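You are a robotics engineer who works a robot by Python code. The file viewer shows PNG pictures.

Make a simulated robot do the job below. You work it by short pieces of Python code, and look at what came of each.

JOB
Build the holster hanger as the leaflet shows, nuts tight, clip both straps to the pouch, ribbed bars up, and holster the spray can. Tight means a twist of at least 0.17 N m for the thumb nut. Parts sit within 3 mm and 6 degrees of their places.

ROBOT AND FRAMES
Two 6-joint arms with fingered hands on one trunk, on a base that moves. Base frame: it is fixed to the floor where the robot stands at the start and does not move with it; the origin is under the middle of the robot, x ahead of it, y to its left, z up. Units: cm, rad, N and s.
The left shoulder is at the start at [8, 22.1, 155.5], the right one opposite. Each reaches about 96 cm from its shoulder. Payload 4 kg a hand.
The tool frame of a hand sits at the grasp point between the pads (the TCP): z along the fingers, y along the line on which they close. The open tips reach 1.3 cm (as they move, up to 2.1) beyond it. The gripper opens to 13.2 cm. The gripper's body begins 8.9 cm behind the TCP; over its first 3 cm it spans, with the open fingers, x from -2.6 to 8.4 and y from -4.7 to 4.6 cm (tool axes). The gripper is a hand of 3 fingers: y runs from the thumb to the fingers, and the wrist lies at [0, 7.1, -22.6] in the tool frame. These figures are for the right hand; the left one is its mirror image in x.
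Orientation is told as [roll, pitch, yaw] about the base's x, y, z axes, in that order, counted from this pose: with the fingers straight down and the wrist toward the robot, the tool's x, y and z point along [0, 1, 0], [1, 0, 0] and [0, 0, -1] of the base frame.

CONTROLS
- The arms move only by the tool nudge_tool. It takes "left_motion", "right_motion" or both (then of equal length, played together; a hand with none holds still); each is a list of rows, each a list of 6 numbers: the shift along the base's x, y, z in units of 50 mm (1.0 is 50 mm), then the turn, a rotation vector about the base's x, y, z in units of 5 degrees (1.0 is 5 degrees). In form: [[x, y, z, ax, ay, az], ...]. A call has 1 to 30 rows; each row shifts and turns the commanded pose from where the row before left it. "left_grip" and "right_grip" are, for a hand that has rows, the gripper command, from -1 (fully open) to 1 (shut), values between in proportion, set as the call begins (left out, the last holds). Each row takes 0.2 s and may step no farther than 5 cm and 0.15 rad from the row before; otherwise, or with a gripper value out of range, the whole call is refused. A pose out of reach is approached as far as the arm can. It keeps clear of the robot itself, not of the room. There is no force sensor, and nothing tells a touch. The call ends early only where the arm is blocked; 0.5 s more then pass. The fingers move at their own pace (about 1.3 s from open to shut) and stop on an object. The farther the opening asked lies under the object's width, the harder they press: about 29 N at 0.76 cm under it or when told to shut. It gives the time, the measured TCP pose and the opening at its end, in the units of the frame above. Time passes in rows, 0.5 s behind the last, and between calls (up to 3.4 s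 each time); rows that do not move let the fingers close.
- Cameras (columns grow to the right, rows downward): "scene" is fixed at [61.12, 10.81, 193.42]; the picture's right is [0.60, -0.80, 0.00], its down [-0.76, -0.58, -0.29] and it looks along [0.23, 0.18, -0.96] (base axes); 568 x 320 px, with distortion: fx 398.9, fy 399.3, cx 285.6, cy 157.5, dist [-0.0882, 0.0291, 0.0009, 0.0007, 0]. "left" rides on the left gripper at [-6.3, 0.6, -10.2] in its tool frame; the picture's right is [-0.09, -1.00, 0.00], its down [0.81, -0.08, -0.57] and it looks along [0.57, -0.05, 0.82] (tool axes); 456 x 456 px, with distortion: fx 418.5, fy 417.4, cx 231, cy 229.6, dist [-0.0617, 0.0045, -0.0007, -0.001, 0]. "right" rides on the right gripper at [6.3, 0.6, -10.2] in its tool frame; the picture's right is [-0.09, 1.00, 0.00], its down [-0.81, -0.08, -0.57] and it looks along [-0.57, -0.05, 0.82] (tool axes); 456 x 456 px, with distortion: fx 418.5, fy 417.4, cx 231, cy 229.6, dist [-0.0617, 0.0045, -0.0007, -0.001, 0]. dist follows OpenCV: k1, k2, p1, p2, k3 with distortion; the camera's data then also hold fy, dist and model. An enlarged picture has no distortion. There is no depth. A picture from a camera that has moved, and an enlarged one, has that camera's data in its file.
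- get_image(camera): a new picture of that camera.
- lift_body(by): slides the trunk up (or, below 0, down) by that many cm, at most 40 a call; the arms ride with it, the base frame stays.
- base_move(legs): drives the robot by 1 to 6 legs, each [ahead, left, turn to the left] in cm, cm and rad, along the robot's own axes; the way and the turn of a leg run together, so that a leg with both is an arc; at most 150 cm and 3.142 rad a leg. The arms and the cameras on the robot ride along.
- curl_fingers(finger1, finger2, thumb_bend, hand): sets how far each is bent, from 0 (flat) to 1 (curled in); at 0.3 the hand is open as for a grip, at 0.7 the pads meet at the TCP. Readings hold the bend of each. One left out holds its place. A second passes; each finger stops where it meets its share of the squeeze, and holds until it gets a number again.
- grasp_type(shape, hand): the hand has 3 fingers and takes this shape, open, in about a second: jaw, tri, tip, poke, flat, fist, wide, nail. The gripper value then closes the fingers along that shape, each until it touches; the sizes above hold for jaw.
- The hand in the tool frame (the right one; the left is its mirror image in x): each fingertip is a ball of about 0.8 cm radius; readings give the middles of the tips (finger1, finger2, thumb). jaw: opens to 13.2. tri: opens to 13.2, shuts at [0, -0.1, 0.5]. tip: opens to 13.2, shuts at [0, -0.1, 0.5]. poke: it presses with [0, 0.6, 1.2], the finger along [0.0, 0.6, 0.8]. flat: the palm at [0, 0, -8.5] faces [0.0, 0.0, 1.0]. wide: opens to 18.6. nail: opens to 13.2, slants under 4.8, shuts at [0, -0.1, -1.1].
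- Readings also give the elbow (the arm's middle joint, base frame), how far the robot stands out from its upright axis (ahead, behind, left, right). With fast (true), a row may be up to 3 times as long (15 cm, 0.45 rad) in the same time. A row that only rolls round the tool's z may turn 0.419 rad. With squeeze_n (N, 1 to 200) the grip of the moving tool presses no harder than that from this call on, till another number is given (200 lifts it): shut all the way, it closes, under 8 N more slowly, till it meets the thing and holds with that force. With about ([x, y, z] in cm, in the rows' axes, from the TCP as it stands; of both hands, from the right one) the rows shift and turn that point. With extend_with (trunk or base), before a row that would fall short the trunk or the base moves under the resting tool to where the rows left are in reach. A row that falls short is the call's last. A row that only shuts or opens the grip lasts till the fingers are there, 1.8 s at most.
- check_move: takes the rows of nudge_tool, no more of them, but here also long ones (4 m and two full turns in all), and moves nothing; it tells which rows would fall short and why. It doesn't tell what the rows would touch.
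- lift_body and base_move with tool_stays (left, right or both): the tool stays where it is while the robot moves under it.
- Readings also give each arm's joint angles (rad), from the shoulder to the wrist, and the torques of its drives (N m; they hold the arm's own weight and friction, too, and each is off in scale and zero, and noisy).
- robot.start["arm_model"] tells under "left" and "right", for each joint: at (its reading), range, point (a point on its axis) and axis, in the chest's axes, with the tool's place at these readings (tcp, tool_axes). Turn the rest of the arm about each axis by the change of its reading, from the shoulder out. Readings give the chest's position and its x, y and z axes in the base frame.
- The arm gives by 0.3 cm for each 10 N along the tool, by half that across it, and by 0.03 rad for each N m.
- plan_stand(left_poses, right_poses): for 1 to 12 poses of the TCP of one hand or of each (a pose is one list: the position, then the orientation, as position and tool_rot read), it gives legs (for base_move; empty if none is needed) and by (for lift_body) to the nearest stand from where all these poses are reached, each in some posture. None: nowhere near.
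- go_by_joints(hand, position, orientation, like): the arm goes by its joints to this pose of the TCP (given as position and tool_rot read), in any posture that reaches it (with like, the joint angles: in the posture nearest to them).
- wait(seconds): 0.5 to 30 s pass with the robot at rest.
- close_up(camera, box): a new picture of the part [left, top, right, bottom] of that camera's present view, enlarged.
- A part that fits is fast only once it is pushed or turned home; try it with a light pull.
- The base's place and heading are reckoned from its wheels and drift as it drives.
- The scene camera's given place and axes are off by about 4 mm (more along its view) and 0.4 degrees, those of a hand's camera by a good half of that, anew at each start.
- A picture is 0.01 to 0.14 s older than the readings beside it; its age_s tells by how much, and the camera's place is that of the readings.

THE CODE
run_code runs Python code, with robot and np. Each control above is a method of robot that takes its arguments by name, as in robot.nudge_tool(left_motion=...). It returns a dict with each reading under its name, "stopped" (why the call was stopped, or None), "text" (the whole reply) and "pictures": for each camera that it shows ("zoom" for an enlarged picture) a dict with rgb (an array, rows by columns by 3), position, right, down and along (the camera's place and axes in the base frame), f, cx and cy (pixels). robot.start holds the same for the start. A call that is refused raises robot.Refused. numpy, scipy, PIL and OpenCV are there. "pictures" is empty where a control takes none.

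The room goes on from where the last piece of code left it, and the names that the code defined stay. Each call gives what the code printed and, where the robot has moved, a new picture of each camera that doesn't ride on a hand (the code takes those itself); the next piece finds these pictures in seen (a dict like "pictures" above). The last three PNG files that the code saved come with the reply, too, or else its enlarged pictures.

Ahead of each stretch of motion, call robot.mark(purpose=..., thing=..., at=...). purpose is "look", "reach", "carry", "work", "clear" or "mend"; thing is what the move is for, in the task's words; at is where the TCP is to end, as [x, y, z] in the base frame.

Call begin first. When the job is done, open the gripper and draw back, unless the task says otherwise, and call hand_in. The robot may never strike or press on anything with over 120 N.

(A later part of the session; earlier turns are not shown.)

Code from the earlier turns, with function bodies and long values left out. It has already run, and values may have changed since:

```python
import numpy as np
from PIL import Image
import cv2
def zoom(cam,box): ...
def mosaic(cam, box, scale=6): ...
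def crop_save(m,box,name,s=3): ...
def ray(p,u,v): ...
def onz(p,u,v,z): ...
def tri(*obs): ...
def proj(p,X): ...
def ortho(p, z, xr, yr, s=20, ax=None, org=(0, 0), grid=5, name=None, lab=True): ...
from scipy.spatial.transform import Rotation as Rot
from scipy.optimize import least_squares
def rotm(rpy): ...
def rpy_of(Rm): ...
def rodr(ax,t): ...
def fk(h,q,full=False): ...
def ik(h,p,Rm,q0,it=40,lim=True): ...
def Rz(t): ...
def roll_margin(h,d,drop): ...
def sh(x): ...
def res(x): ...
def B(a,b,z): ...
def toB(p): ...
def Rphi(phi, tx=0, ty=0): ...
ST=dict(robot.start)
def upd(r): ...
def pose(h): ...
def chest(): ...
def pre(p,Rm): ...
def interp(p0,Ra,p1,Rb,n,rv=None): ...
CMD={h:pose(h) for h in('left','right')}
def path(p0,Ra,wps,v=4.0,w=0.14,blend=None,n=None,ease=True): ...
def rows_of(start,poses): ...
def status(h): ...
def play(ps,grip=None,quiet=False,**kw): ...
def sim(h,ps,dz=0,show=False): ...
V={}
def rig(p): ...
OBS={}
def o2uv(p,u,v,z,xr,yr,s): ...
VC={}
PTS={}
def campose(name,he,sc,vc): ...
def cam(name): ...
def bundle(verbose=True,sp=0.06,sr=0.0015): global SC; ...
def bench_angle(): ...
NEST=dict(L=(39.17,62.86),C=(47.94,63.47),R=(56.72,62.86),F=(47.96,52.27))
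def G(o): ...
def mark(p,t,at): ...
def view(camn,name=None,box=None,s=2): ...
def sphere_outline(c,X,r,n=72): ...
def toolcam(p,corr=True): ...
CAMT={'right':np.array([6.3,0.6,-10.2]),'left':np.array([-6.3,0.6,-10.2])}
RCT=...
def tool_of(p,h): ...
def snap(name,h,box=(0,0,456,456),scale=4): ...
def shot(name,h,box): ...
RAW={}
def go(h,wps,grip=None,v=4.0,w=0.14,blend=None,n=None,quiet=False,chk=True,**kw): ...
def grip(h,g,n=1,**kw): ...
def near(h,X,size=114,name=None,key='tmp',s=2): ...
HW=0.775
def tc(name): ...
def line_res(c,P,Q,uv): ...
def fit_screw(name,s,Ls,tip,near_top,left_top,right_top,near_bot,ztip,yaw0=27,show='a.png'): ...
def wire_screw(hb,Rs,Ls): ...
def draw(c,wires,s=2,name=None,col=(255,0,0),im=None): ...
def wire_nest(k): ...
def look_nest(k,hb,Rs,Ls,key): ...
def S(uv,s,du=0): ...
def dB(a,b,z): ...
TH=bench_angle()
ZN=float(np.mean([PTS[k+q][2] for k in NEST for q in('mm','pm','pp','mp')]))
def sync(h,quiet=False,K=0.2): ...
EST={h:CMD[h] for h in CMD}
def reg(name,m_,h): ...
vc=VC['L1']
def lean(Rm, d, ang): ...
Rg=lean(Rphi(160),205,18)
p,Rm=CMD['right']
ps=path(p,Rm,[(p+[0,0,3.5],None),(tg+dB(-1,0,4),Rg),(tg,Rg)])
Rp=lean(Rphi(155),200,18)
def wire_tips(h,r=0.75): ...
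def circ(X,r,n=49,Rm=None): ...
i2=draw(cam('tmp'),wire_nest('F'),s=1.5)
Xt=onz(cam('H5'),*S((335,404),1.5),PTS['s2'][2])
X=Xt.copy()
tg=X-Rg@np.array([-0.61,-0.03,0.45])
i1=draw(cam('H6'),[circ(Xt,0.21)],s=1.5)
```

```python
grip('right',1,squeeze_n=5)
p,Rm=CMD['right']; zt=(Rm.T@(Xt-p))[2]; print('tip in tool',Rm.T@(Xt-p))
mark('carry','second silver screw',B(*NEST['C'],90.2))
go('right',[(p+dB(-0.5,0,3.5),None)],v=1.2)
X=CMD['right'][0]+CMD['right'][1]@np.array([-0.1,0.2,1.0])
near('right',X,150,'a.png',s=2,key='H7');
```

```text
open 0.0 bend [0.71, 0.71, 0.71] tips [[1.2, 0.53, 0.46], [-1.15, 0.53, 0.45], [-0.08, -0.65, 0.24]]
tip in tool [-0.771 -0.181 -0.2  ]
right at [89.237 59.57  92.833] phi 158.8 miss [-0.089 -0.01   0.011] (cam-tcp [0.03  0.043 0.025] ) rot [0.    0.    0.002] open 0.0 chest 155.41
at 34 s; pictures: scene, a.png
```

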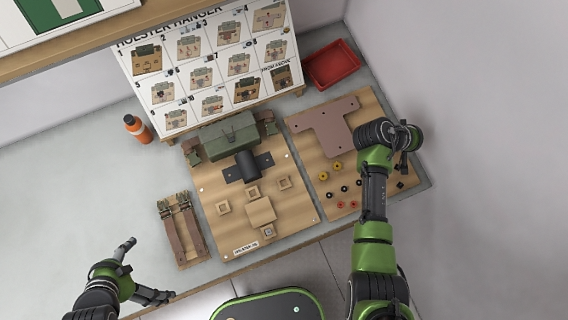

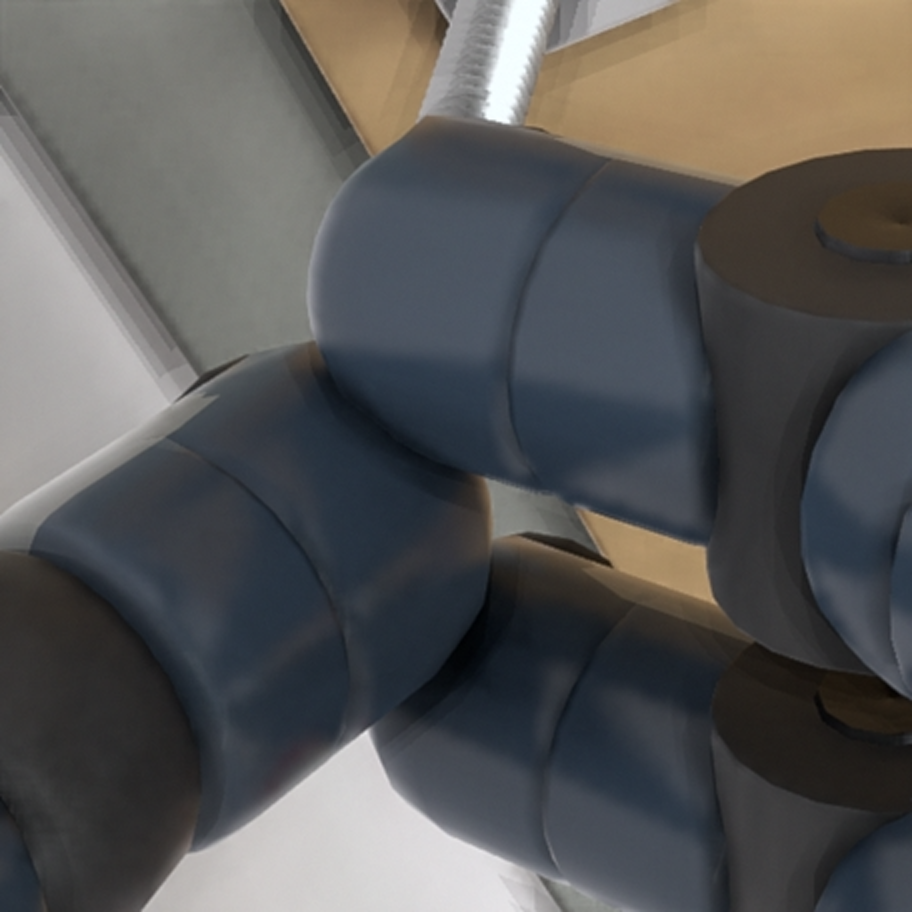

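```python
near('right',Xt-[0,0,1.5],200,key='H8'); i1=draw(cam('H8'),[circ(Xt,0.21),circ(Xt-[0,0,2.5],0.3)],s=1.5)
near('left',Xt-[0,0,0.5],60,key='H8L'); i2=draw(cam('H8L'),[circ(Xt,0.21),circ(Xt-[0,0,2.5],0.3)],s=1.5)
Image.fromarray(np.hstack([i1,i2])).save('a.png')
```

```text
at 34 s; pictures: a.png
```

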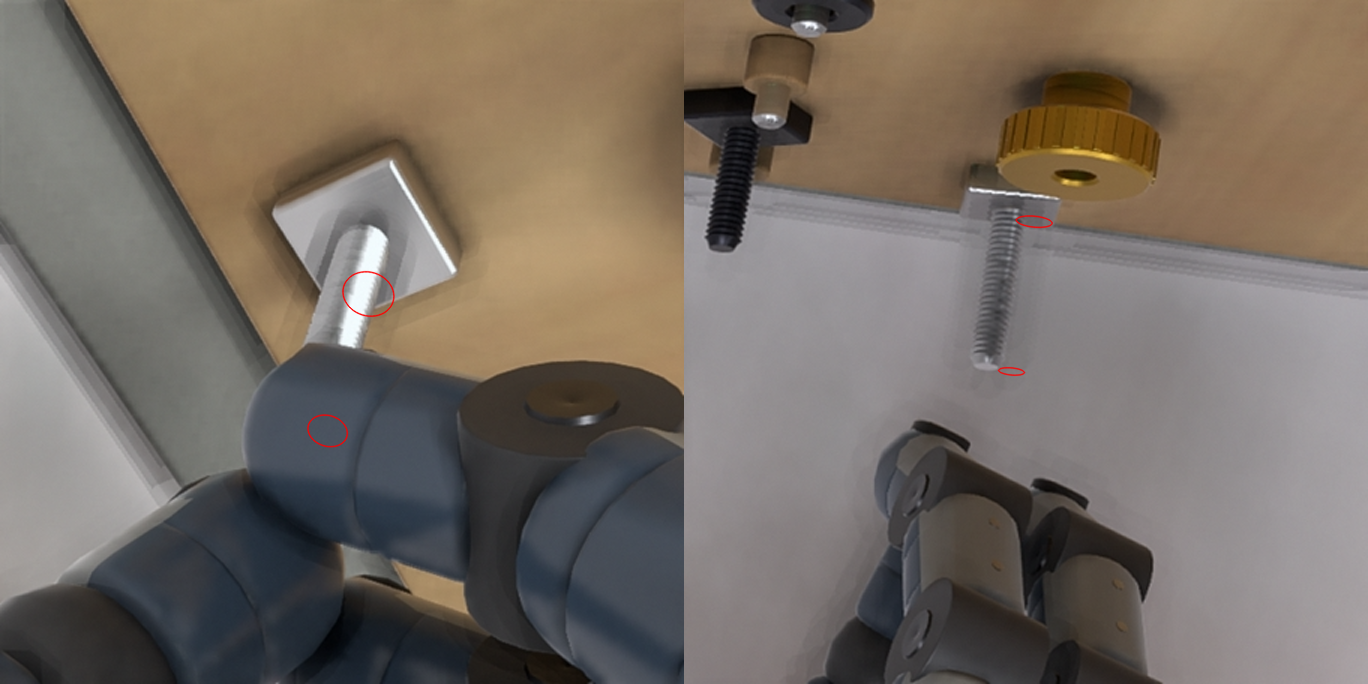

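```python
c=cam('H8'); ZH=PTS['s2'][2]-2.51
cs=np.array([onz(c,*S(uv,1.5),ZH) for uv in [(271,208),(393,156),(458,271)]]); ctr=(cs[0]+cs[2])/2
d1=toB(cs[1]-cs[0]);d2=toB(cs[2]-cs[1]); print(toB(ctr),np.degrees(np.arctan2(d1[1],d1[0])),np.degrees(np.arctan2(d2[1],d2[0])),np.linalg.norm(d1),np.linalg.norm(d2),ZH)
Xt=ctr+[0,0,2.51]
Rg=lean(Rphi(158),203,16)
X=Xt.copy(); X[2]=88.95; tg=X-Rg@np.array([-0.66,-0.06,0.45])
print([toB(tg+Rg@np.array(q))[0].round(2) for q in([0,-5.1,-4.4],[-1.1,-4.6,-4.4],[-2.8,-4.7,-8.9])])
mark('mend','second silver screw',tg)
go('right',[(tg+[0,0,3.0],Rg,0.3),(tg,Rg,1.2)],grip=G(1.8))
near('right',X,150,key='H9'); draw(cam('H9'),[circ(Xt,0.21),circ(X,0.3)],s=1.5,name='a.png'); print(ST['right_fingertips'],ST['right_bend'])
```

```text
[89.839 59.542 87.22 ] -176.68595615250194 94.81723887265201 1.5574069945933515 1.5388247279979417 87.21963513276725
[np.float64(92.92), np.float64(92.86), np.float64(92.4)]
sim right rows 8 worst 0.01 margin 0.75 jump 0.05 q [ 0.332  0.305  0.     1.04  -0.949 -1.196 -1.325]
right at [89.417 58.926 89.245] phi 156.9 miss [-0.119  0.067  0.015] (cam-tcp [ 0.086 -0.122 -0.005] ) rot [ 0.002 -0.001  0.001] open 1.76 chest 155.41
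[[1.29, 1.73, 0.56], [-1.18, 1.72, 0.52], [0.01, -1.75, 0.32]] [0.65, 0.65, 0.64]
at 36 s; pictures: scene, a.png
```

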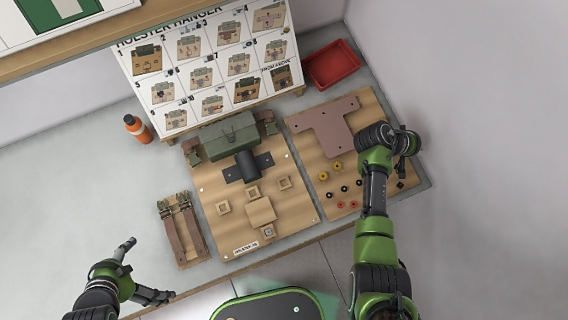

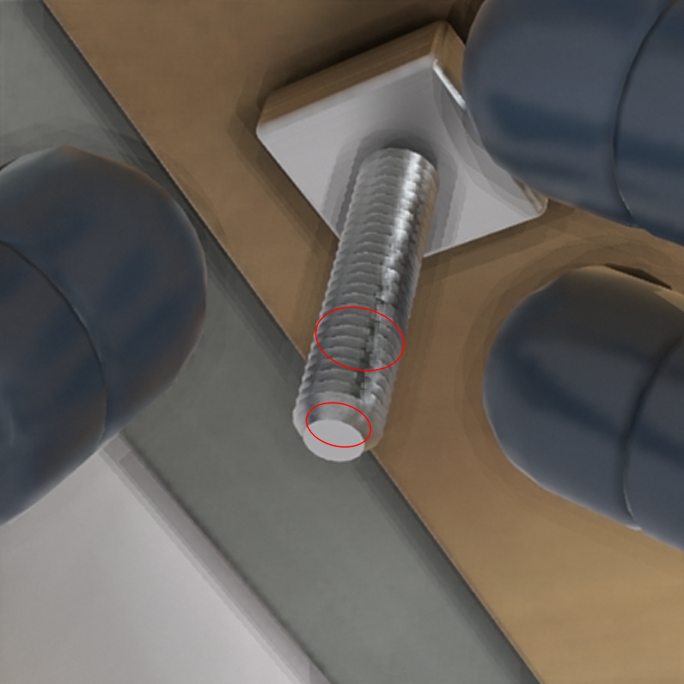

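```python
Xt2=onz(cam('H9'),*S((334,440),1.5),Xt[2]); dd=Xt2-Xt; print(toB(dd))
p,Rm=CMD['right']; go('right',[(p+dd,None)],n=1)
def curl(h,**kw):
    r=upd(robot.curl_fingers(hand=h,**kw)); print('open',ST[h+'_opening'],'bend',ST[h+'_bend'],'tips',ST[h+'_fingertips']); sync(h,True,K=0)
curl('right',finger2=0.70,thumb_bend=0.70)
near('right',X,150,key='H10'); draw(cam('H10'),[circ(Xt2,0.21)],s=1.5,name='a.png');
```

```text
[0.098 0.124 0.   ]
right at [89.504 59.042 89.239] phi 157.0 miss [-0.051 -0.034 -0.031] (cam-tcp [ 0.063  0.009 -0.171] ) rot [ 0.002 -0.002  0.002] open 1.76 chest 155.41
open 1.39 bend [0.65, 0.68, 0.7] tips [[1.29, 1.73, 0.56], [-1.21, 1.0, 0.57], [-0.05, -1.0, 0.41]]
at 37 s; pictures: scene, a.png
```

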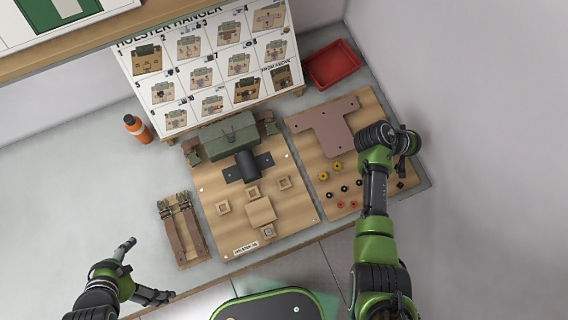

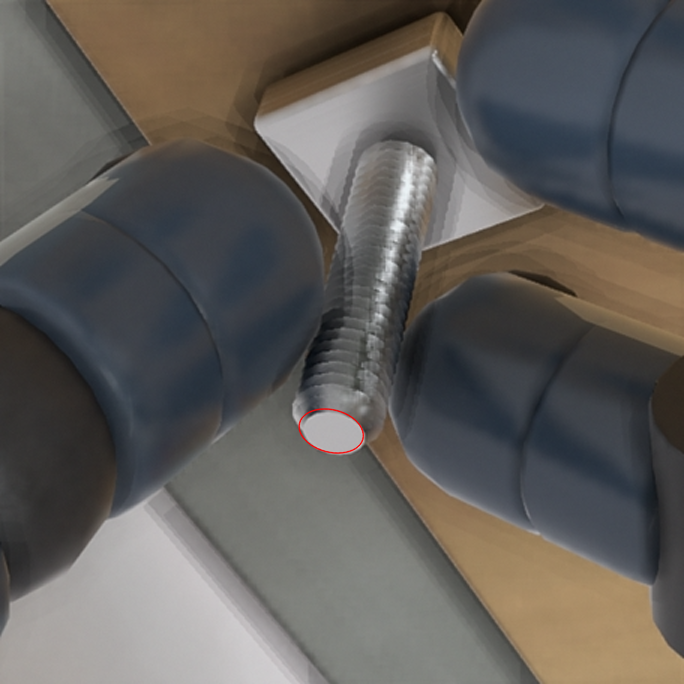

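```python
curl('right',finger2=0.72,thumb_bend=0.715)
near('right',X,150,key='H11'); draw(cam('H11'),[circ(Xt2,0.21)],s=1.5,name='a.png');
```

```text
open 1.14 bend [0.65, 0.71, 0.71] tips [[1.29, 1.73, 0.56], [-1.21, 0.74, 0.37], [0.03, -0.65, 0.43]]
at 38 s; pictures: scene, a.png
```

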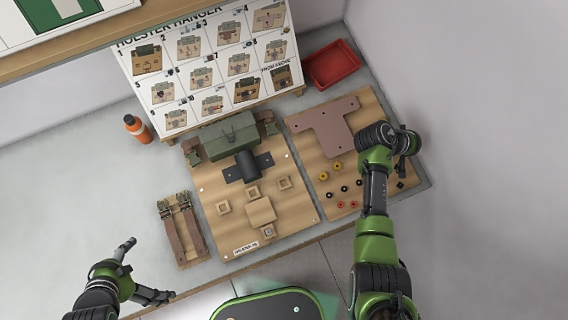

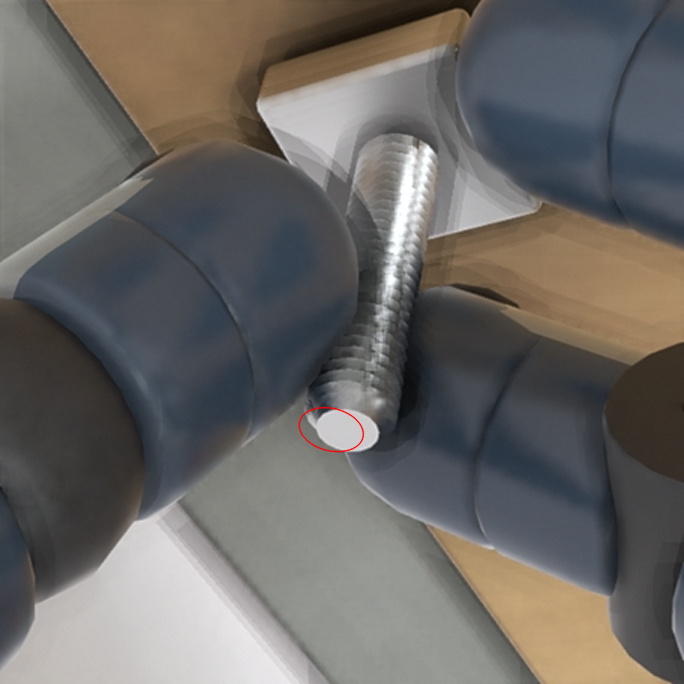

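```python
p,Rm=CMD['right']; zt=(Rm.T@(Xt2-p))[2]; print('tip in tool',Rm.T@(Xt2-p))
mark('carry','second silver screw',B(*NEST['C'],90.2))
go('right',[(p+dB(-0.5,0,3.5),None)],v=1.2)
X=CMD['right'][0]+CMD['right'][1]@np.array([-0.3,0.1,1.4])
near('right',X,150,'a.png',s=1.5,key='H12'); print(ST['right_fingertips'])
```

```text
tip in tool [-0.819 -0.246 -0.294]
right at [89.017 59.052 92.757] phi 156.9 miss [0.06  0.051 0.089] (cam-tcp [ 0.031  0.062 -0.024] ) rot [ 0.003 -0.001  0.001] open 1.14 chest 155.41
[[1.29, 1.73, 0.56], [-1.21, 0.74, 0.37], [0.03, -0.65, 0.43]]
at 39 s; pictures: scene, a.png
```

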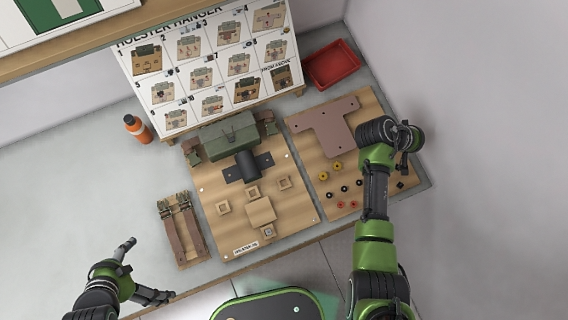

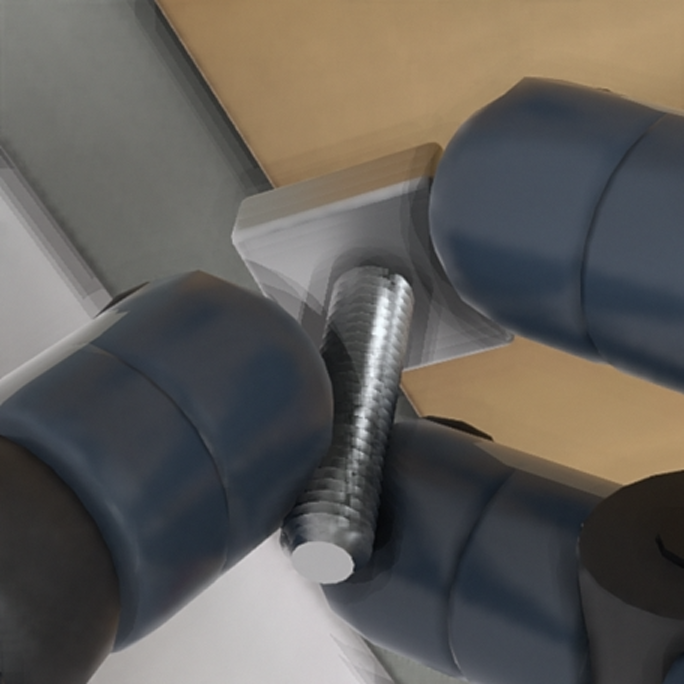

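```python
def fit_screw(name,s,Ls,tip,ztip,yaw0=0,**E):
    c=tc(name); f=lambda uv:(np.array(uv,float)+.5)/s-.5
    ED=dict(near=([HW,-HW,Ls],[HW,HW,Ls]),bot=([HW,-HW,Ls+.5],[HW,HW,Ls+.5]),left=([HW,-HW,Ls],[-HW,-HW,Ls]),right=([HW,HW,Ls],[-HW,HW,Ls]),far=([-HW,-HW,Ls],[-HW,HW,Ls]))
    def model(x):
        Rm=Rot.from_rotvec([x[3],x[4],0]).as_matrix()@Rz(x[5]); return lambda q:x[:3]+np.array(q,float)@Rm.T,Rm
    def r_(x):
        T,_=model(x); out=list(proj(c,T([0,0,0]))-f(tip))
        for k,us in E.items(): out+=[line_res(c,T(ED[k][0]),T(ED[k][1]),f(u))*(.5 if k=='bot' else 1) for u in us]
        return np.r_[out,(x[2]-ztip)/0.02]
    so=least_squares(r_,[0,0,ztip,0,0,np.radians(yaw0)]); x=so.x; T,Rm=model(x)
    print('tip',x[:3],'tilt deg',np.degrees(x[3:5]),'yaw',np.degrees(x[5]),'head bottom',T([0,0,Ls+.5]),'res',so.fun.round(1))
    return T([0,0,Ls+.5]),Rm
hb,Rs=fit_screw('H12',1.5,2.51,(323.5,562),zt,-15,near=[(245,232),(420,180)],left=[(240,252),(262,288)],far=[(415,368),(505,342)],right=[(514,339)],bot=[(250,196),(430,145)])
print('screw axis now',toB(CMD['right'][1]@Rs[:,2]))
Rp=Rphi(180)@Rs.T; tg=B(*NEST['C'],ZN-0.55)-Rp@hb
for q in([-1.2,0.74,0.4],[-1.2,2.4,-1.5],[-1.2,3.4,-1.5],[-1.2,4.5,-4.5],[0,-0.7,0.4],[0,-2.6,-1.3],[0,-3.9,-4.4],[1.29,1.73,0.56]): print(q,toB(tg+Rp@np.array(q)))
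p,Rm=CMD['right']; sim('right',path(p,Rm,[(tg+[0,0,3],Rp),(tg,Rp)]));
```

```text
tip [-0.783 -0.125 -0.321] tilt deg [-10.104  14.729] yaw -20.343295994648404 head bottom [-0.021  0.397  2.544] res [-0.6 -2.2 -2.9 -3.7 -0.6  0.5  2.9  0.4  0.1  1.   2.1 -1.4]
screw axis now [-0.003 -0.061 -0.998]
[-1.2, 0.74, 0.4] [47.469 64.345 89.798]
[-1.2, 2.4, -1.5] [45.473 64.612 91.318]
[-1.2, 3.4, -1.5] [44.558 64.975 91.145]
[-1.2, 4.5, -4.5] [42.799 64.844 93.809]
[0, -0.7, 0.4] [48.408 62.724 89.744]
[0, -2.6, -1.3] [49.722 61.733 91.692]
[0, -3.9, -4.4] [50.135 60.712 94.868]
[1.29, 1.73, 0.56] [45.818 62.455 88.844]
sim right rows 13 worst 0.00 margin 0.12 jump 0.10 q [-0.584  0.296  0.     1.075 -0.782 -1.84  -0.747]
at 39 s; pictures: none, as the robot has not moved
```

```python
tg=B(*NEST['C'],ZN+0.35)-Rp@hb
go('right',[(tg+dB(1,-1,2.0),Rp),(tg,Rp,1.0)])
look_nest('C',hb,Rs,2.51,'H13')
```

```text
sim right rows 15 worst 0.00 margin 0.11 jump 0.09 q [-0.584  0.287  0.     1.115 -0.789 -1.863 -0.77 ]
right at [47.676 62.886 90.91 ] phi 158.3 miss [ 0.042 -0.108  0.031] (cam-tcp [ 0.003  0.225 -0.131] ) rot [-0.001 -0.001  0.   ] open 1.13 chest 155.42
head bottom [47.957 63.499 88.425] nest (np.float64(47.948), np.float64(63.521))
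at 43 s; pictures: scene, a.png
```

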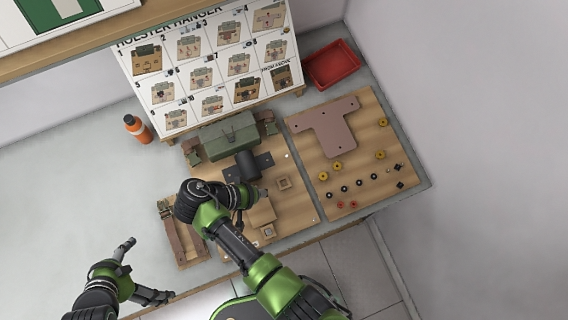

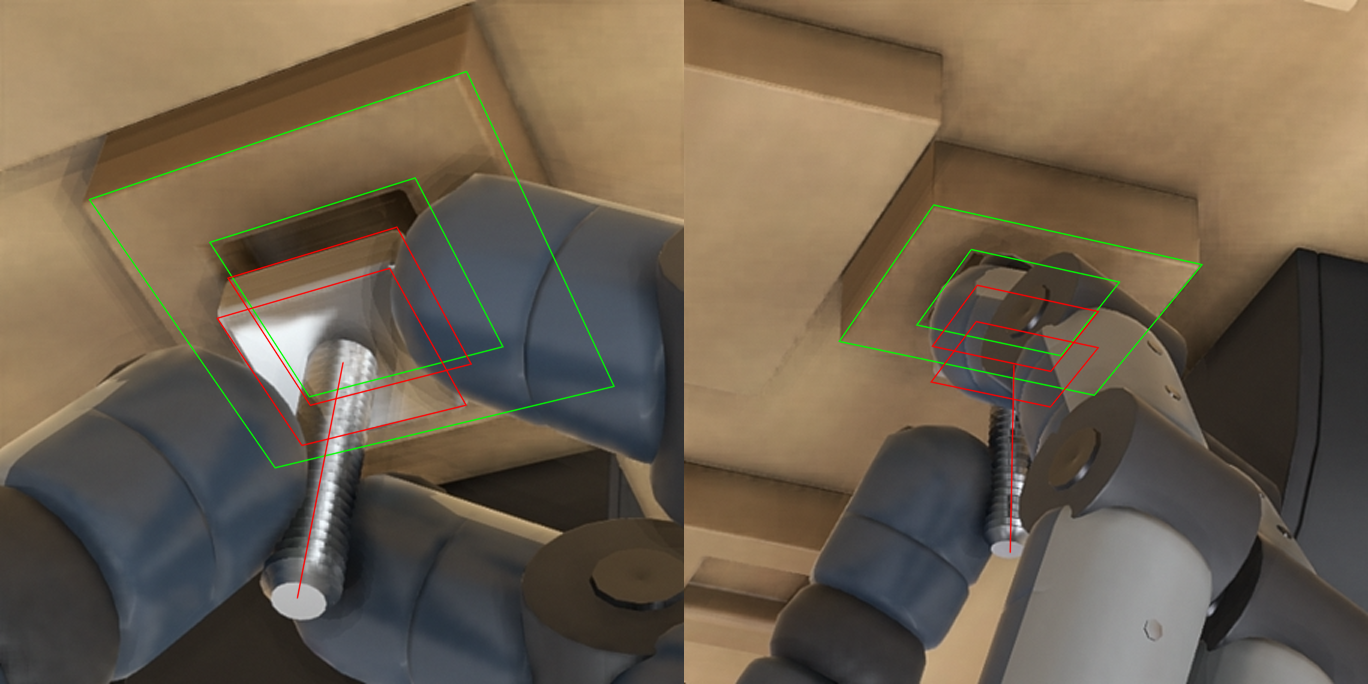

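```python
OBS['H13']={'Cpm':S((86,204),1.5),'Cmm':S((462,76),1.5)}
p,Rm=CMD['right']
go('right',[(p+dB(0.02,0.05,-0.8),None)],n=3)
look_nest('C',hb,Rs,2.51,'H14')
```

```text
right at [47.683 62.936 90.132] phi 158.4 miss [-0.065 -0.001  0.11 ] (cam-tcp [ 0.     0.01  -0.061] ) rot [-0. -0. -0.] open 1.15 chest 155.43
head bottom [47.964 63.549 87.647] nest (np.float64(47.948), np.float64(63.521))
at 45 s; pictures: scene, a.png
```

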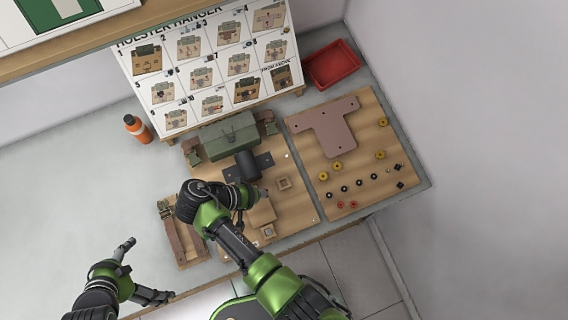

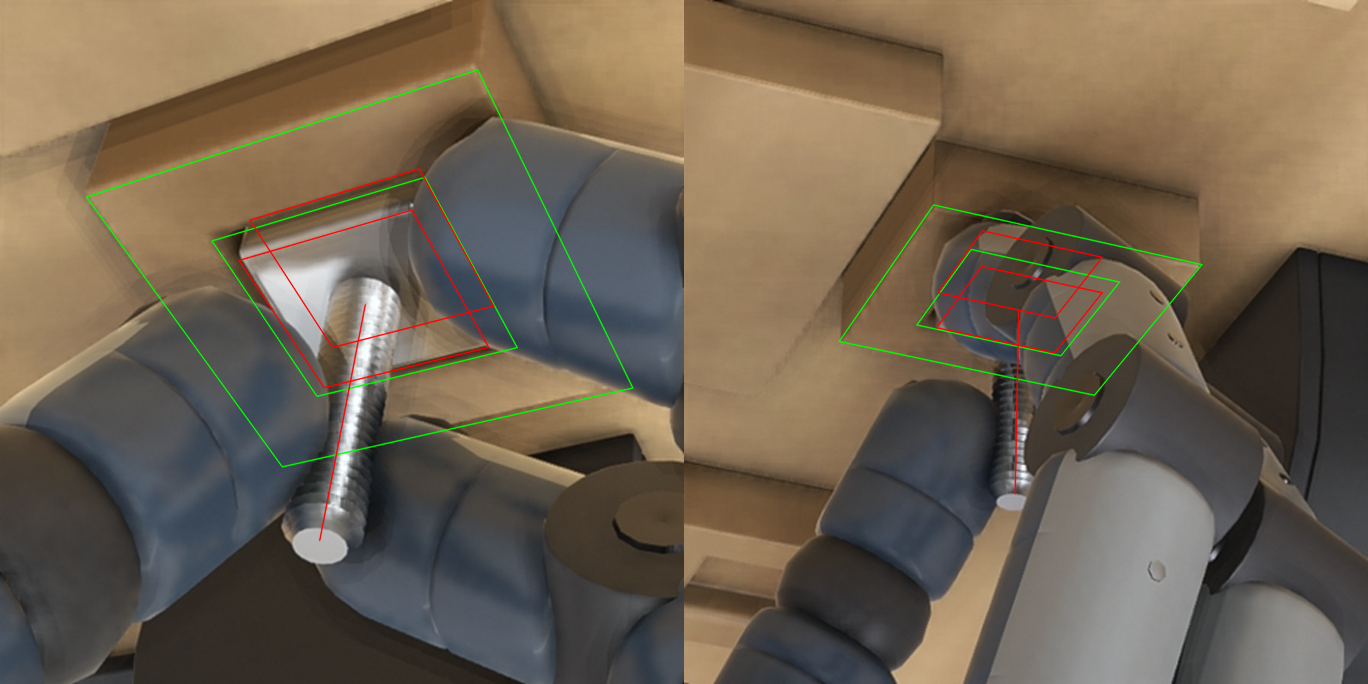

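```python
OBS['H14']={'Cpm':S((93,199),1.5),'Cmm':S((481,70),1.5)}
p,Rm=CMD['right']
mark('clear','second silver screw',p+[0,0,3.5])
grip('right',G(1.8))
Rg=Rphi(200); Xt=PTS['k2'].copy(); print(toB(Xt))
def pinch_tcp(Xt,Rg,dz=0.55): return Xt-[0,0,dz]-Rg@np.array([-0.64,-0.03,0.45])
tg=pinch_tcp(Xt,Rg)
mark('reach','black screw',tg)
go('right',[(p+dB(0,-0.3,3.5),None,2.5),(tg+dB(-1,0,4.5),Rg),(tg+[0,0,1.8],Rg,2)])
near('right',Xt,150,key='H15')
i1=draw(cam('H15'),[circ(Xt,0.21)],s=1.5)
near('left',B(47.9,58,89),150,key='tmp'); i2=draw(cam('tmp'),wire_nest('F')+wire_nest('C'),s=1.5)
Image.fromarray(np.hstack([i1,i2])).save('a.png'); print(proj(cam('H15'),Xt)*1.5)
```

```text
open 1.3 bend [0.63, 0.69, 0.67] tips [[1.28, 1.99, 0.54], [-1.18, 1.13, 0.37], [-0.03, -1.3, 0.41]]
[86.061 50.094 88.989]
sim right rows 15 worst 0.01 margin 0.11 jump 0.19 q [ 0.538  0.027  0.     1.511 -0.393 -0.944 -2.505]
right at [86.247 49.497 90.684] phi -160.0 miss [-0.025  0.07  -0.024] (cam-tcp [ 0.163  0.103 -0.03 ] ) rot [-0.002  0.001 -0.001] open 1.94 chest 155.27
[340.603 348.817]
at 50 s; pictures: scene, a.png
```

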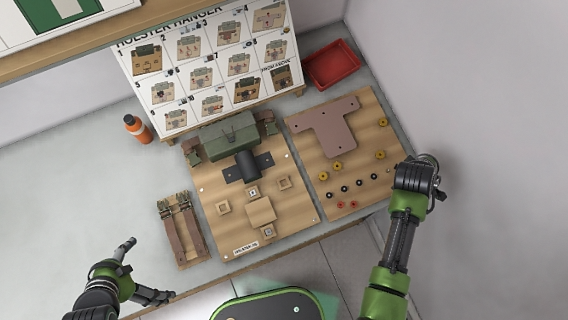

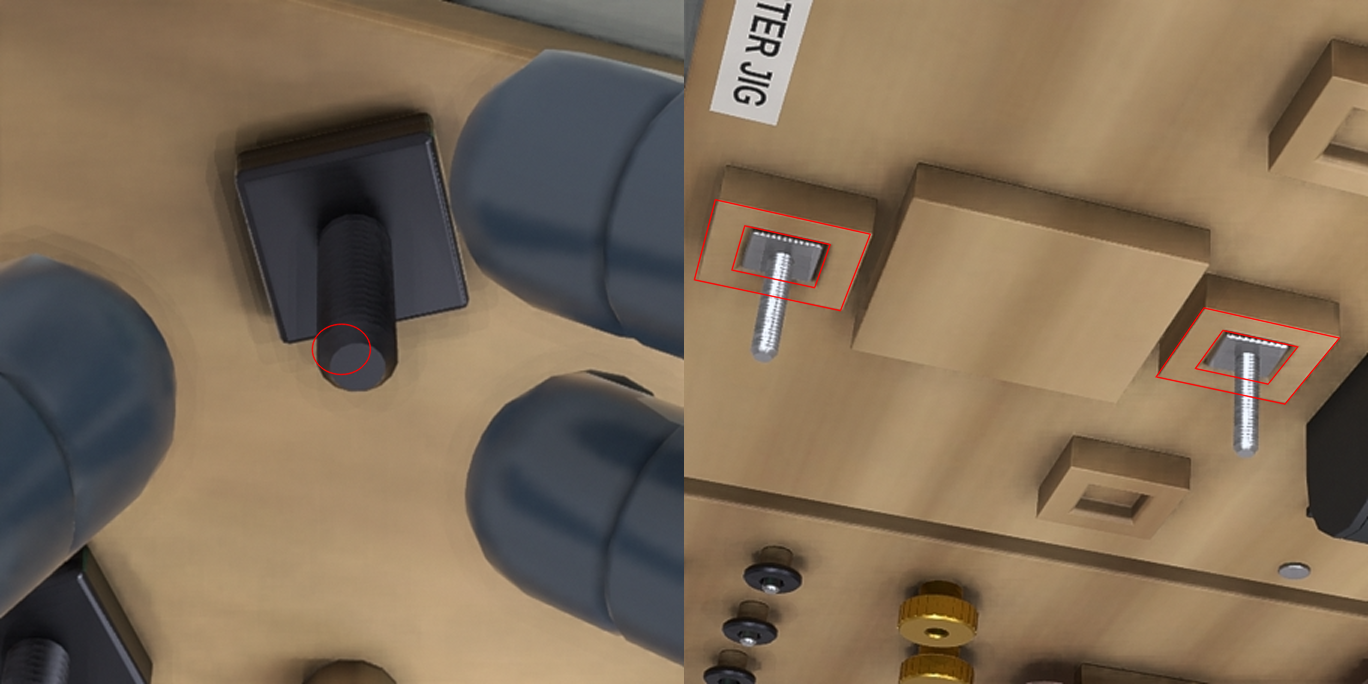

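```python
def fit_upright(name,s,Ls,tip,corners,X0,yaw0):
    c=cam(name); f=lambda uv:(np.array(uv,float)+.5)/s-.5
    def r_(x):
        out=list(proj(c,x[:3])-f(tip))
        cs=[x[:3]+Rz(x[3]+TH)@np.array([HW*i,HW*j,-Ls]) for i,j in((1,1),(1,-1),(-1,-1),(-1,1))]
        uv=proj(c,np.array(cs))
        for u in corners:
            e=uv-f(u); out+=list(e[np.argmin((e**2).sum(1))]/1.5)
        return np.r_[out,(x[2]-X0[2])/0.08]
    so=least_squares(r_,np.r_[X0,np.radians(yaw0)]); print('tip',toB(so.x[:3]),'shift',toB(so.x[:3]-X0),'yaw',np.degrees(so.x[3]),so.fun.round(1)); return so.x[:3]
Xt=fit_upright('H15',1.5,1.78,(358.5,367),[(237,174),(435,132),(470,305),(283,345)],PTS['k2'],27.5)
tg=pinch_tcp(Xt,Rg)
go('right',[(tg,Rg)],v=1.0)
near('right',Xt,150,key='H16'); i1=draw(cam('H16'),[circ(Xt,0.21),circ(Xt-[0,0,.55],0.3)],s=1.5,name='a.png')
```

```text
tip [85.944 50.037 89.195] shift [-0.117 -0.058  0.206] yaw 27.376818906493533 [ 0.3 -4.4 -0.2  1.6 -0.7  1.9  0.   2.4  0.4  1.   2.6]
right at [86.126 49.428 89.097] phi -160.1 miss [-0.044  0.012  0.012] (cam-tcp [ 0.065 -0.031  0.013] ) rot [-0.004  0.002 -0.001] open 1.94 chest 155.27
at 51 s; pictures: scene, a.png
```

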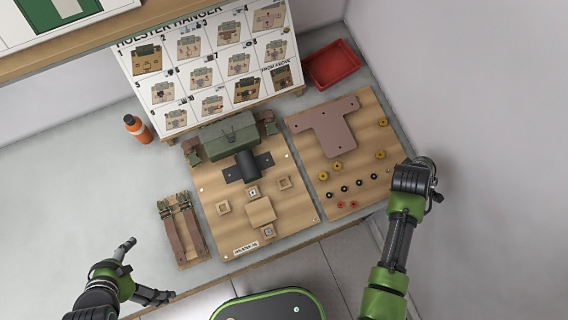

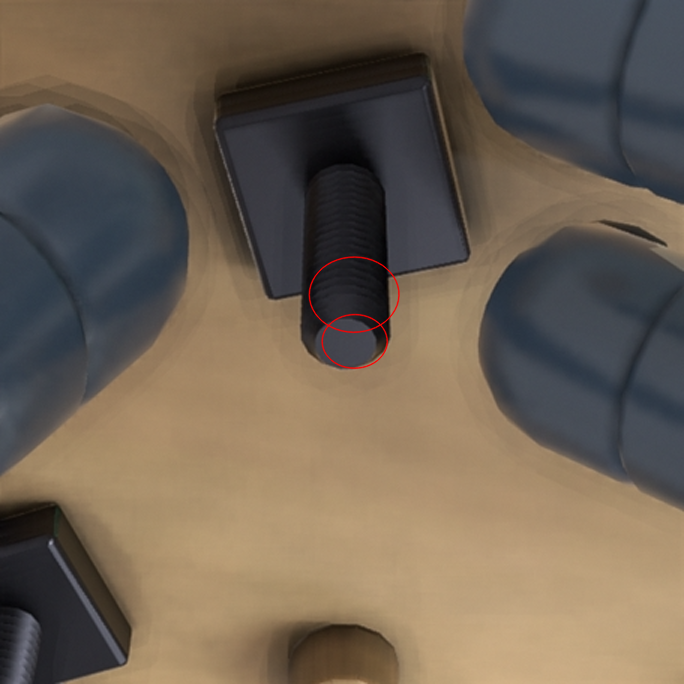

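```python
curl('right',finger2=0.72,thumb_bend=0.712)
near('right',Xt,150,key='H17'); i1=draw(cam('H17'),[circ(Xt,0.21)],s=1.5,name='a.png')
```

```text
open 1.37 bend [0.64, 0.7, 0.69] tips [[1.23, 1.7, 0.54], [-1.22, 0.85, 0.42], [0.01, -0.98, 0.45]]
at 52 s; pictures: scene, a.png
```

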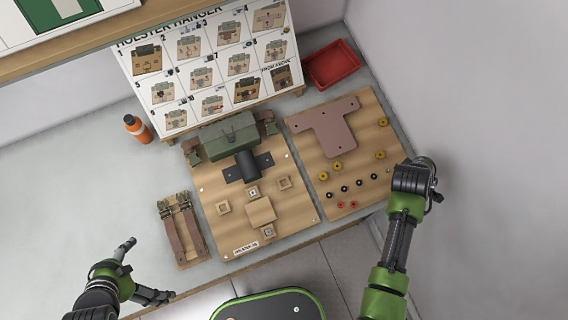

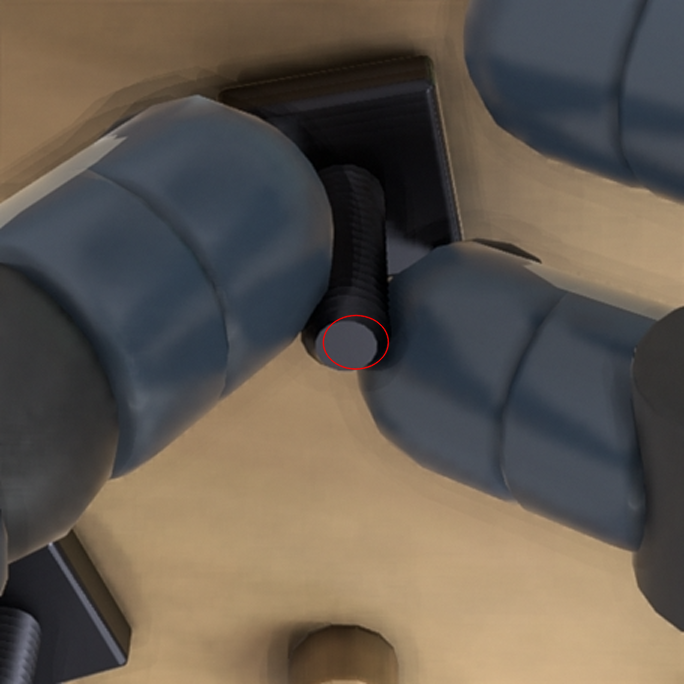

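```python
curl('right',finger2=0.722,thumb_bend=0.714)
p,Rm=CMD['right']; Xt_=Xt-[0,0,0.1]; zt=(Rm.T@(Xt_-p))[2]
mark('carry','black screw',B(*NEST['L'],89.5))
go('right',[(p+[0,0,3.2],None)],v=1.2)
X=CMD['right'][0]+CMD['right'][1]@np.array([-0.5,0.1,1.0])
near('right',X,130,key='H18'); g=lambda im:(255*(im/255.)**0.55).astype(np.uint8)
Image.fromarray(cv2.resize(g(V['H18']['rgb']),None,fx=1.5,fy=1.5,interpolation=cv2.INTER_CUBIC)).save('a.png'); print(ST['right_fingertips'])
```

```text
open 1.23 bend [0.64, 0.7, 0.71] tips [[1.23, 1.7, 0.54], [-1.18, 0.83, 0.32], [-0.05, -0.71, 0.33]]
right at [86.124 49.423 92.304] phi -160.1 miss [-0.012 -0.023  0.031] (cam-tcp [ 0.145 -0.032 -0.103] ) rot [-0.002  0.001 -0.002] open 1.23 chest 155.27
[[1.23, 1.7, 0.54], [-1.18, 0.83, 0.32], [-0.05, -0.71, 0.33]]
at 54 s; pictures: scene, a.png
```

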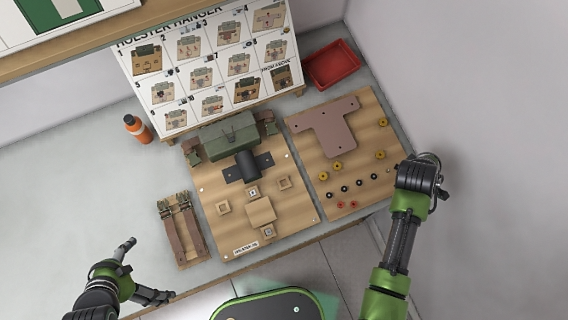

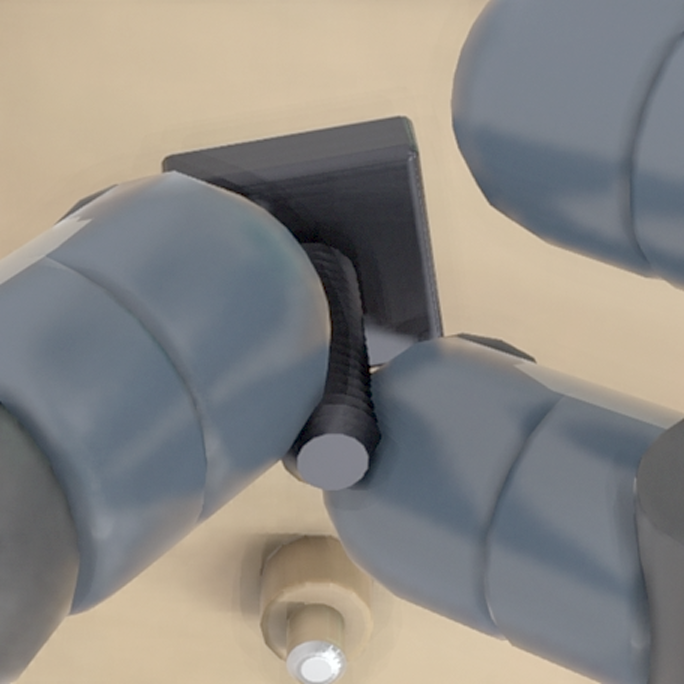

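```python
hb,Rs=fit_screw('H18',1.5,1.78,(333,461),zt,-5,near=[(240,178),(405,149)],right=[(419,160),(443,330)],far=[(375,367)],bot=[(175,155),(395,116)],left=[(166,190)])
Rp=Rphi(180)@Rs.T; tg=B(*NEST['L'],ZN+0.4)-Rp@hb
print('screw axis now',toB(CMD['right'][1]@Rs[:,2]))
go('right',[(B(70,55,95),Rphi(190)),(tg+dB(4,-2.5,4.2),Rp),(tg+dB(0,0,2.0),Rp),(tg,Rp,1.0)])
look_nest('L',hb,Rs,1.78,'H19')
```

```text
tip [-0.712 -0.005 -0.01 ] tilt deg [3.577 5.532] yaw -3.5531061325711883 head bottom [-0.493 -0.147  2.255] res [-0.  -2.  -2.3 -2.9  0.4  0.6  1.4  2.2  1.8 -1.2 -0.6]
screw axis now [ 0.091 -0.071 -0.993]
sim right rows 16 worst 0.00 margin 0.19 jump 0.13 q [-0.634  0.27   0.     1.213 -0.595 -1.729 -1.045]
right at [39.112 62.206 90.682] phi 176.7 miss [0.024 0.009 0.055] (cam-tcp [ 0.068  0.009 -0.128] ) rot [0.001 0.001 0.002] open 1.23 chest 155.3
head bottom [39.163 62.913 88.48 ] nest (np.float64(39.159), np.float64(62.911))
at 58 s; pictures: scene, a.png
```

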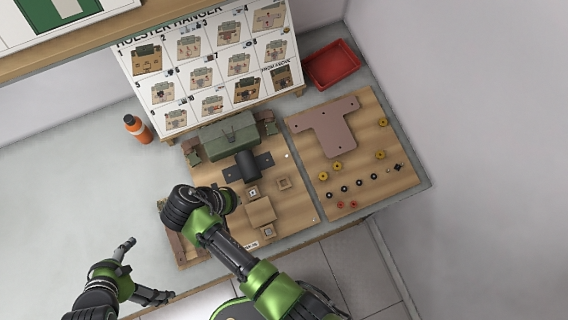

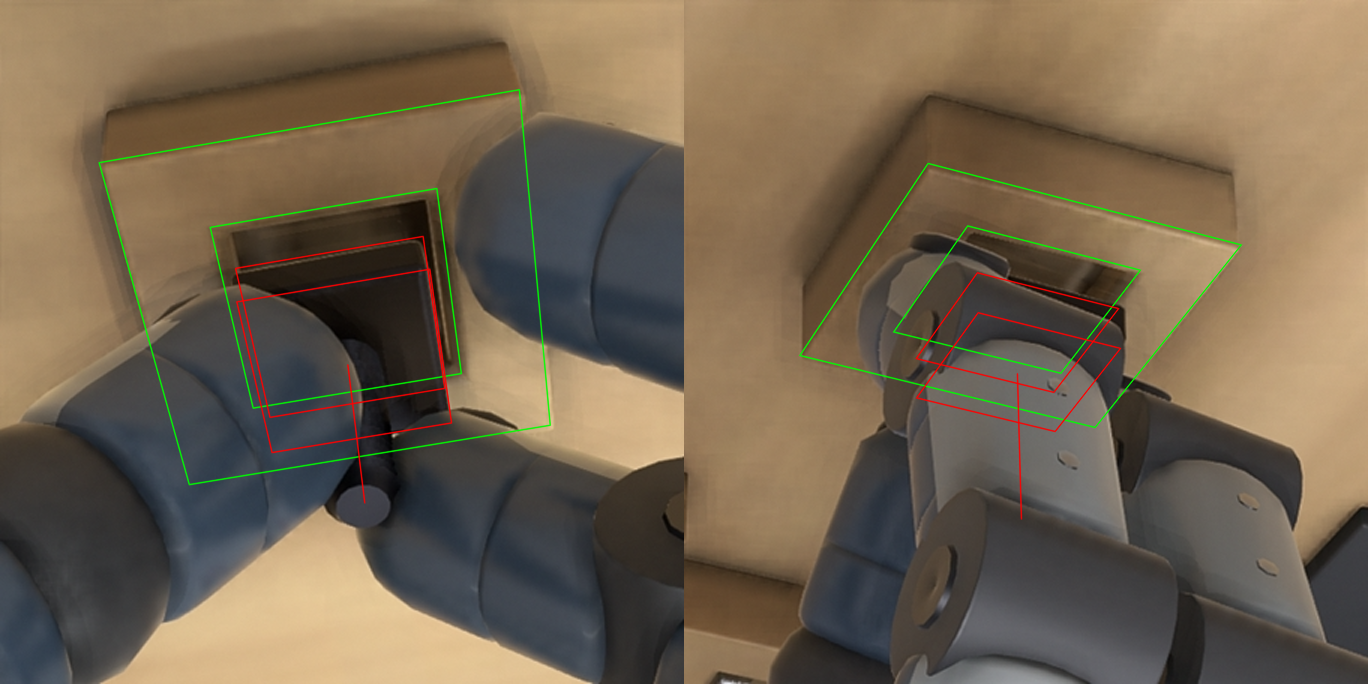

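```python
OBS['H19']={'Lpm':S((102,165),1.5),'Lmm':S((520,91),1.5)}
p,Rm=CMD['right']
go('right',[(p+dB(0.0,-0.03,-0.78),None)],n=3)
look_nest('L',hb,Rs,1.78,'H20')
```

```text
right at [39.101 62.188 89.908] phi 176.6 miss [-0.056  0.056  0.033] (cam-tcp [ 0.084  0.117 -0.271] ) rot [0.001 0.003 0.   ] open 1.23 chest 155.3
head bottom [39.15  62.895 87.707] nest (np.float64(39.159), np.float64(62.911))
at 59 s; pictures: scene, a.png
```

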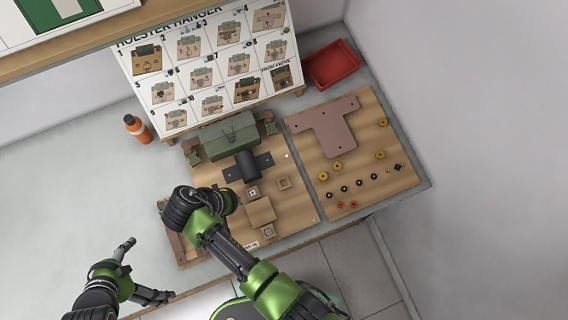

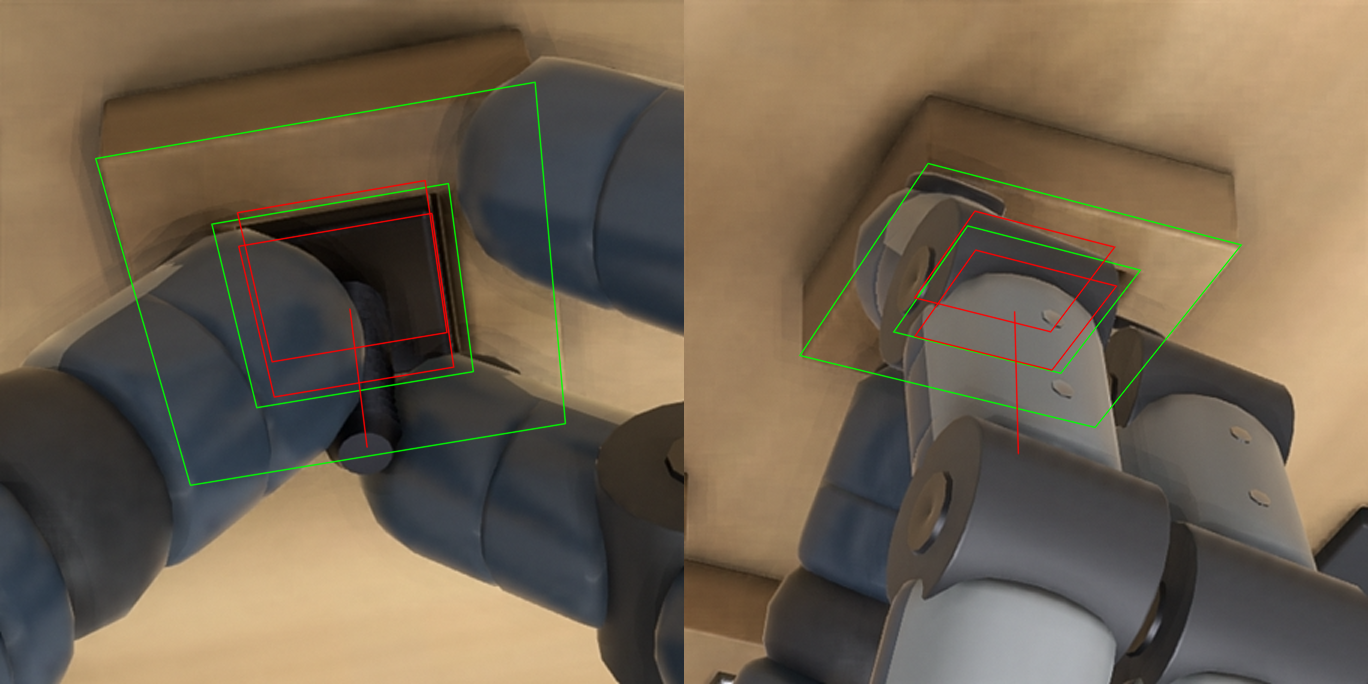

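```python
p,Rm=CMD['right']
mark('clear','black screw',p+[0,0,3.5])
grip('right',G(1.8))
Rg=Rphi(115); Xt=PTS['k1'].copy(); print(toB(Xt))
tg=pinch_tcp(Xt,Rg)
mark('reach','second black screw',tg)
go('right',[(p+dB(0,-0.3,3.8),None,2.5),(B(62,56,95),Rphi(165)),(tg+dB(-1,0,4.0),Rg),(tg+[0,0,1.8],Rg,2)])
near('right',Xt,190,key='H21')
c=cam('H21'); c['rgb']=g(c['rgb']); i1=draw(c,[circ(Xt,0.2),circ(PTS['p6'],0.15),circ(PTS['p5'],0.15)],s=1.5)
near('left',B(*NEST['L'],88.5),100,key='tmp'); i2=draw(cam('tmp'),wire_nest('L'),s=1.5)
Image.fromarray(np.hstack([i1,i2])).save('a.png'); print(proj(cam('H21'),np.array([Xt,PTS['p6'],PTS['p5']]))*1.5)
```

```text
open 1.39 bend [0.62, 0.68, 0.68] tips [[1.23, 2.13, 0.53], [-1.19, 1.19, 0.58], [0.07, -1.13, 0.27]]
[87.764 54.995 88.991]
sim right rows 17 worst 0.01 margin 0.17 jump 0.13 q [ 0.428  0.456  0.     0.923 -0.601 -1.744 -1.041]
right at [87.167 54.753 90.68 ] phi 115.0 miss [-0.023  0.005 -0.052] (cam-tcp [ 0.062 -0.13  -0.123] ) rot [-0.006 -0.     0.001] open 1.75 chest 155.48
[[342.672 334.707]
 [301.188 401.886]
 [471.852  -9.697]]
at 65 s; pictures: scene, a.png
```

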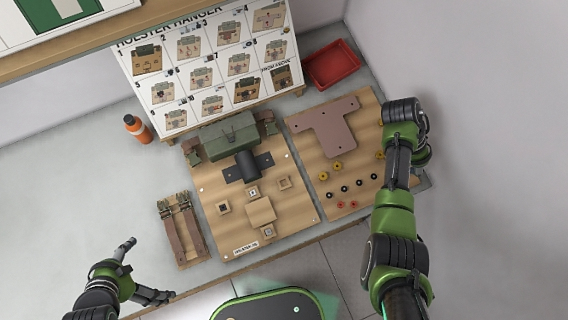

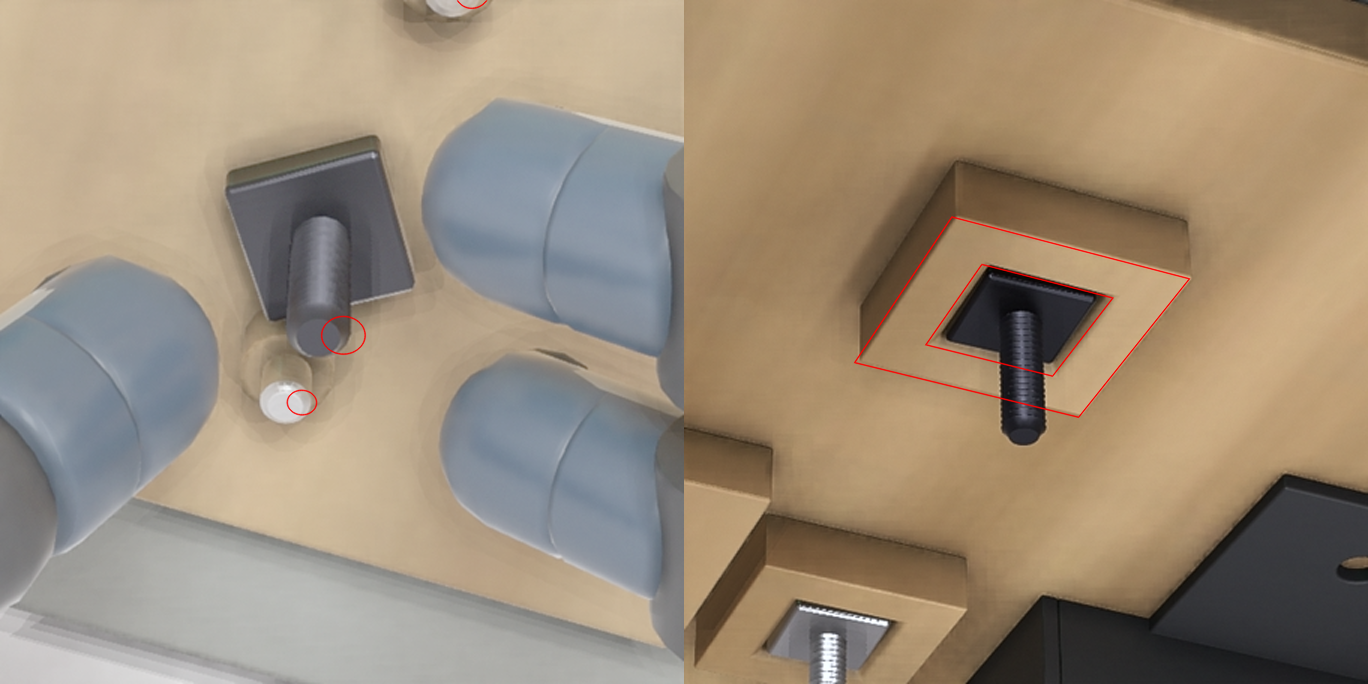

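```python
OBS['H21']={'k1':S((317,338),1.5),'p6':S((285,404),1.5)}
Xt=fit_upright('H21',1.5,1.78,(317,338),[(225,190),(380,152),(415,287),(268,322)],PTS['k1'],34)
Xt=onz(cam('H21'),*S((317,338),1.5),(Xt[2]+PTS['k1'][2])/2)
tg=pinch_tcp(Xt,Rg)
go('right',[(tg,Rg)],v=1.0)
near('right',Xt,150,key='H22'); c=cam('H22'); c['rgb']=g(c['rgb']); i1=draw(c,[circ(Xt,0.2),circ(Xt-[0,0,.55],0.3)],s=1.2,name='a.png')
```

```text
tip [87.741 54.752 89.125] shift [-0.023 -0.243  0.134] yaw 34.41431754541005 [ 1.1 -3.6 -0.2  1.  -1.1  1.4 -0.7  2.1  0.2  1.3  1.7]
right at [87.226 54.531 88.971] phi 115.0 miss [-0.095  0.023  0.064] (cam-tcp [-0.06   0.138 -0.117] ) rot [-0.    -0.003 -0.   ] open 1.75 chest 155.48
at 66 s; pictures: scene, a.png
```

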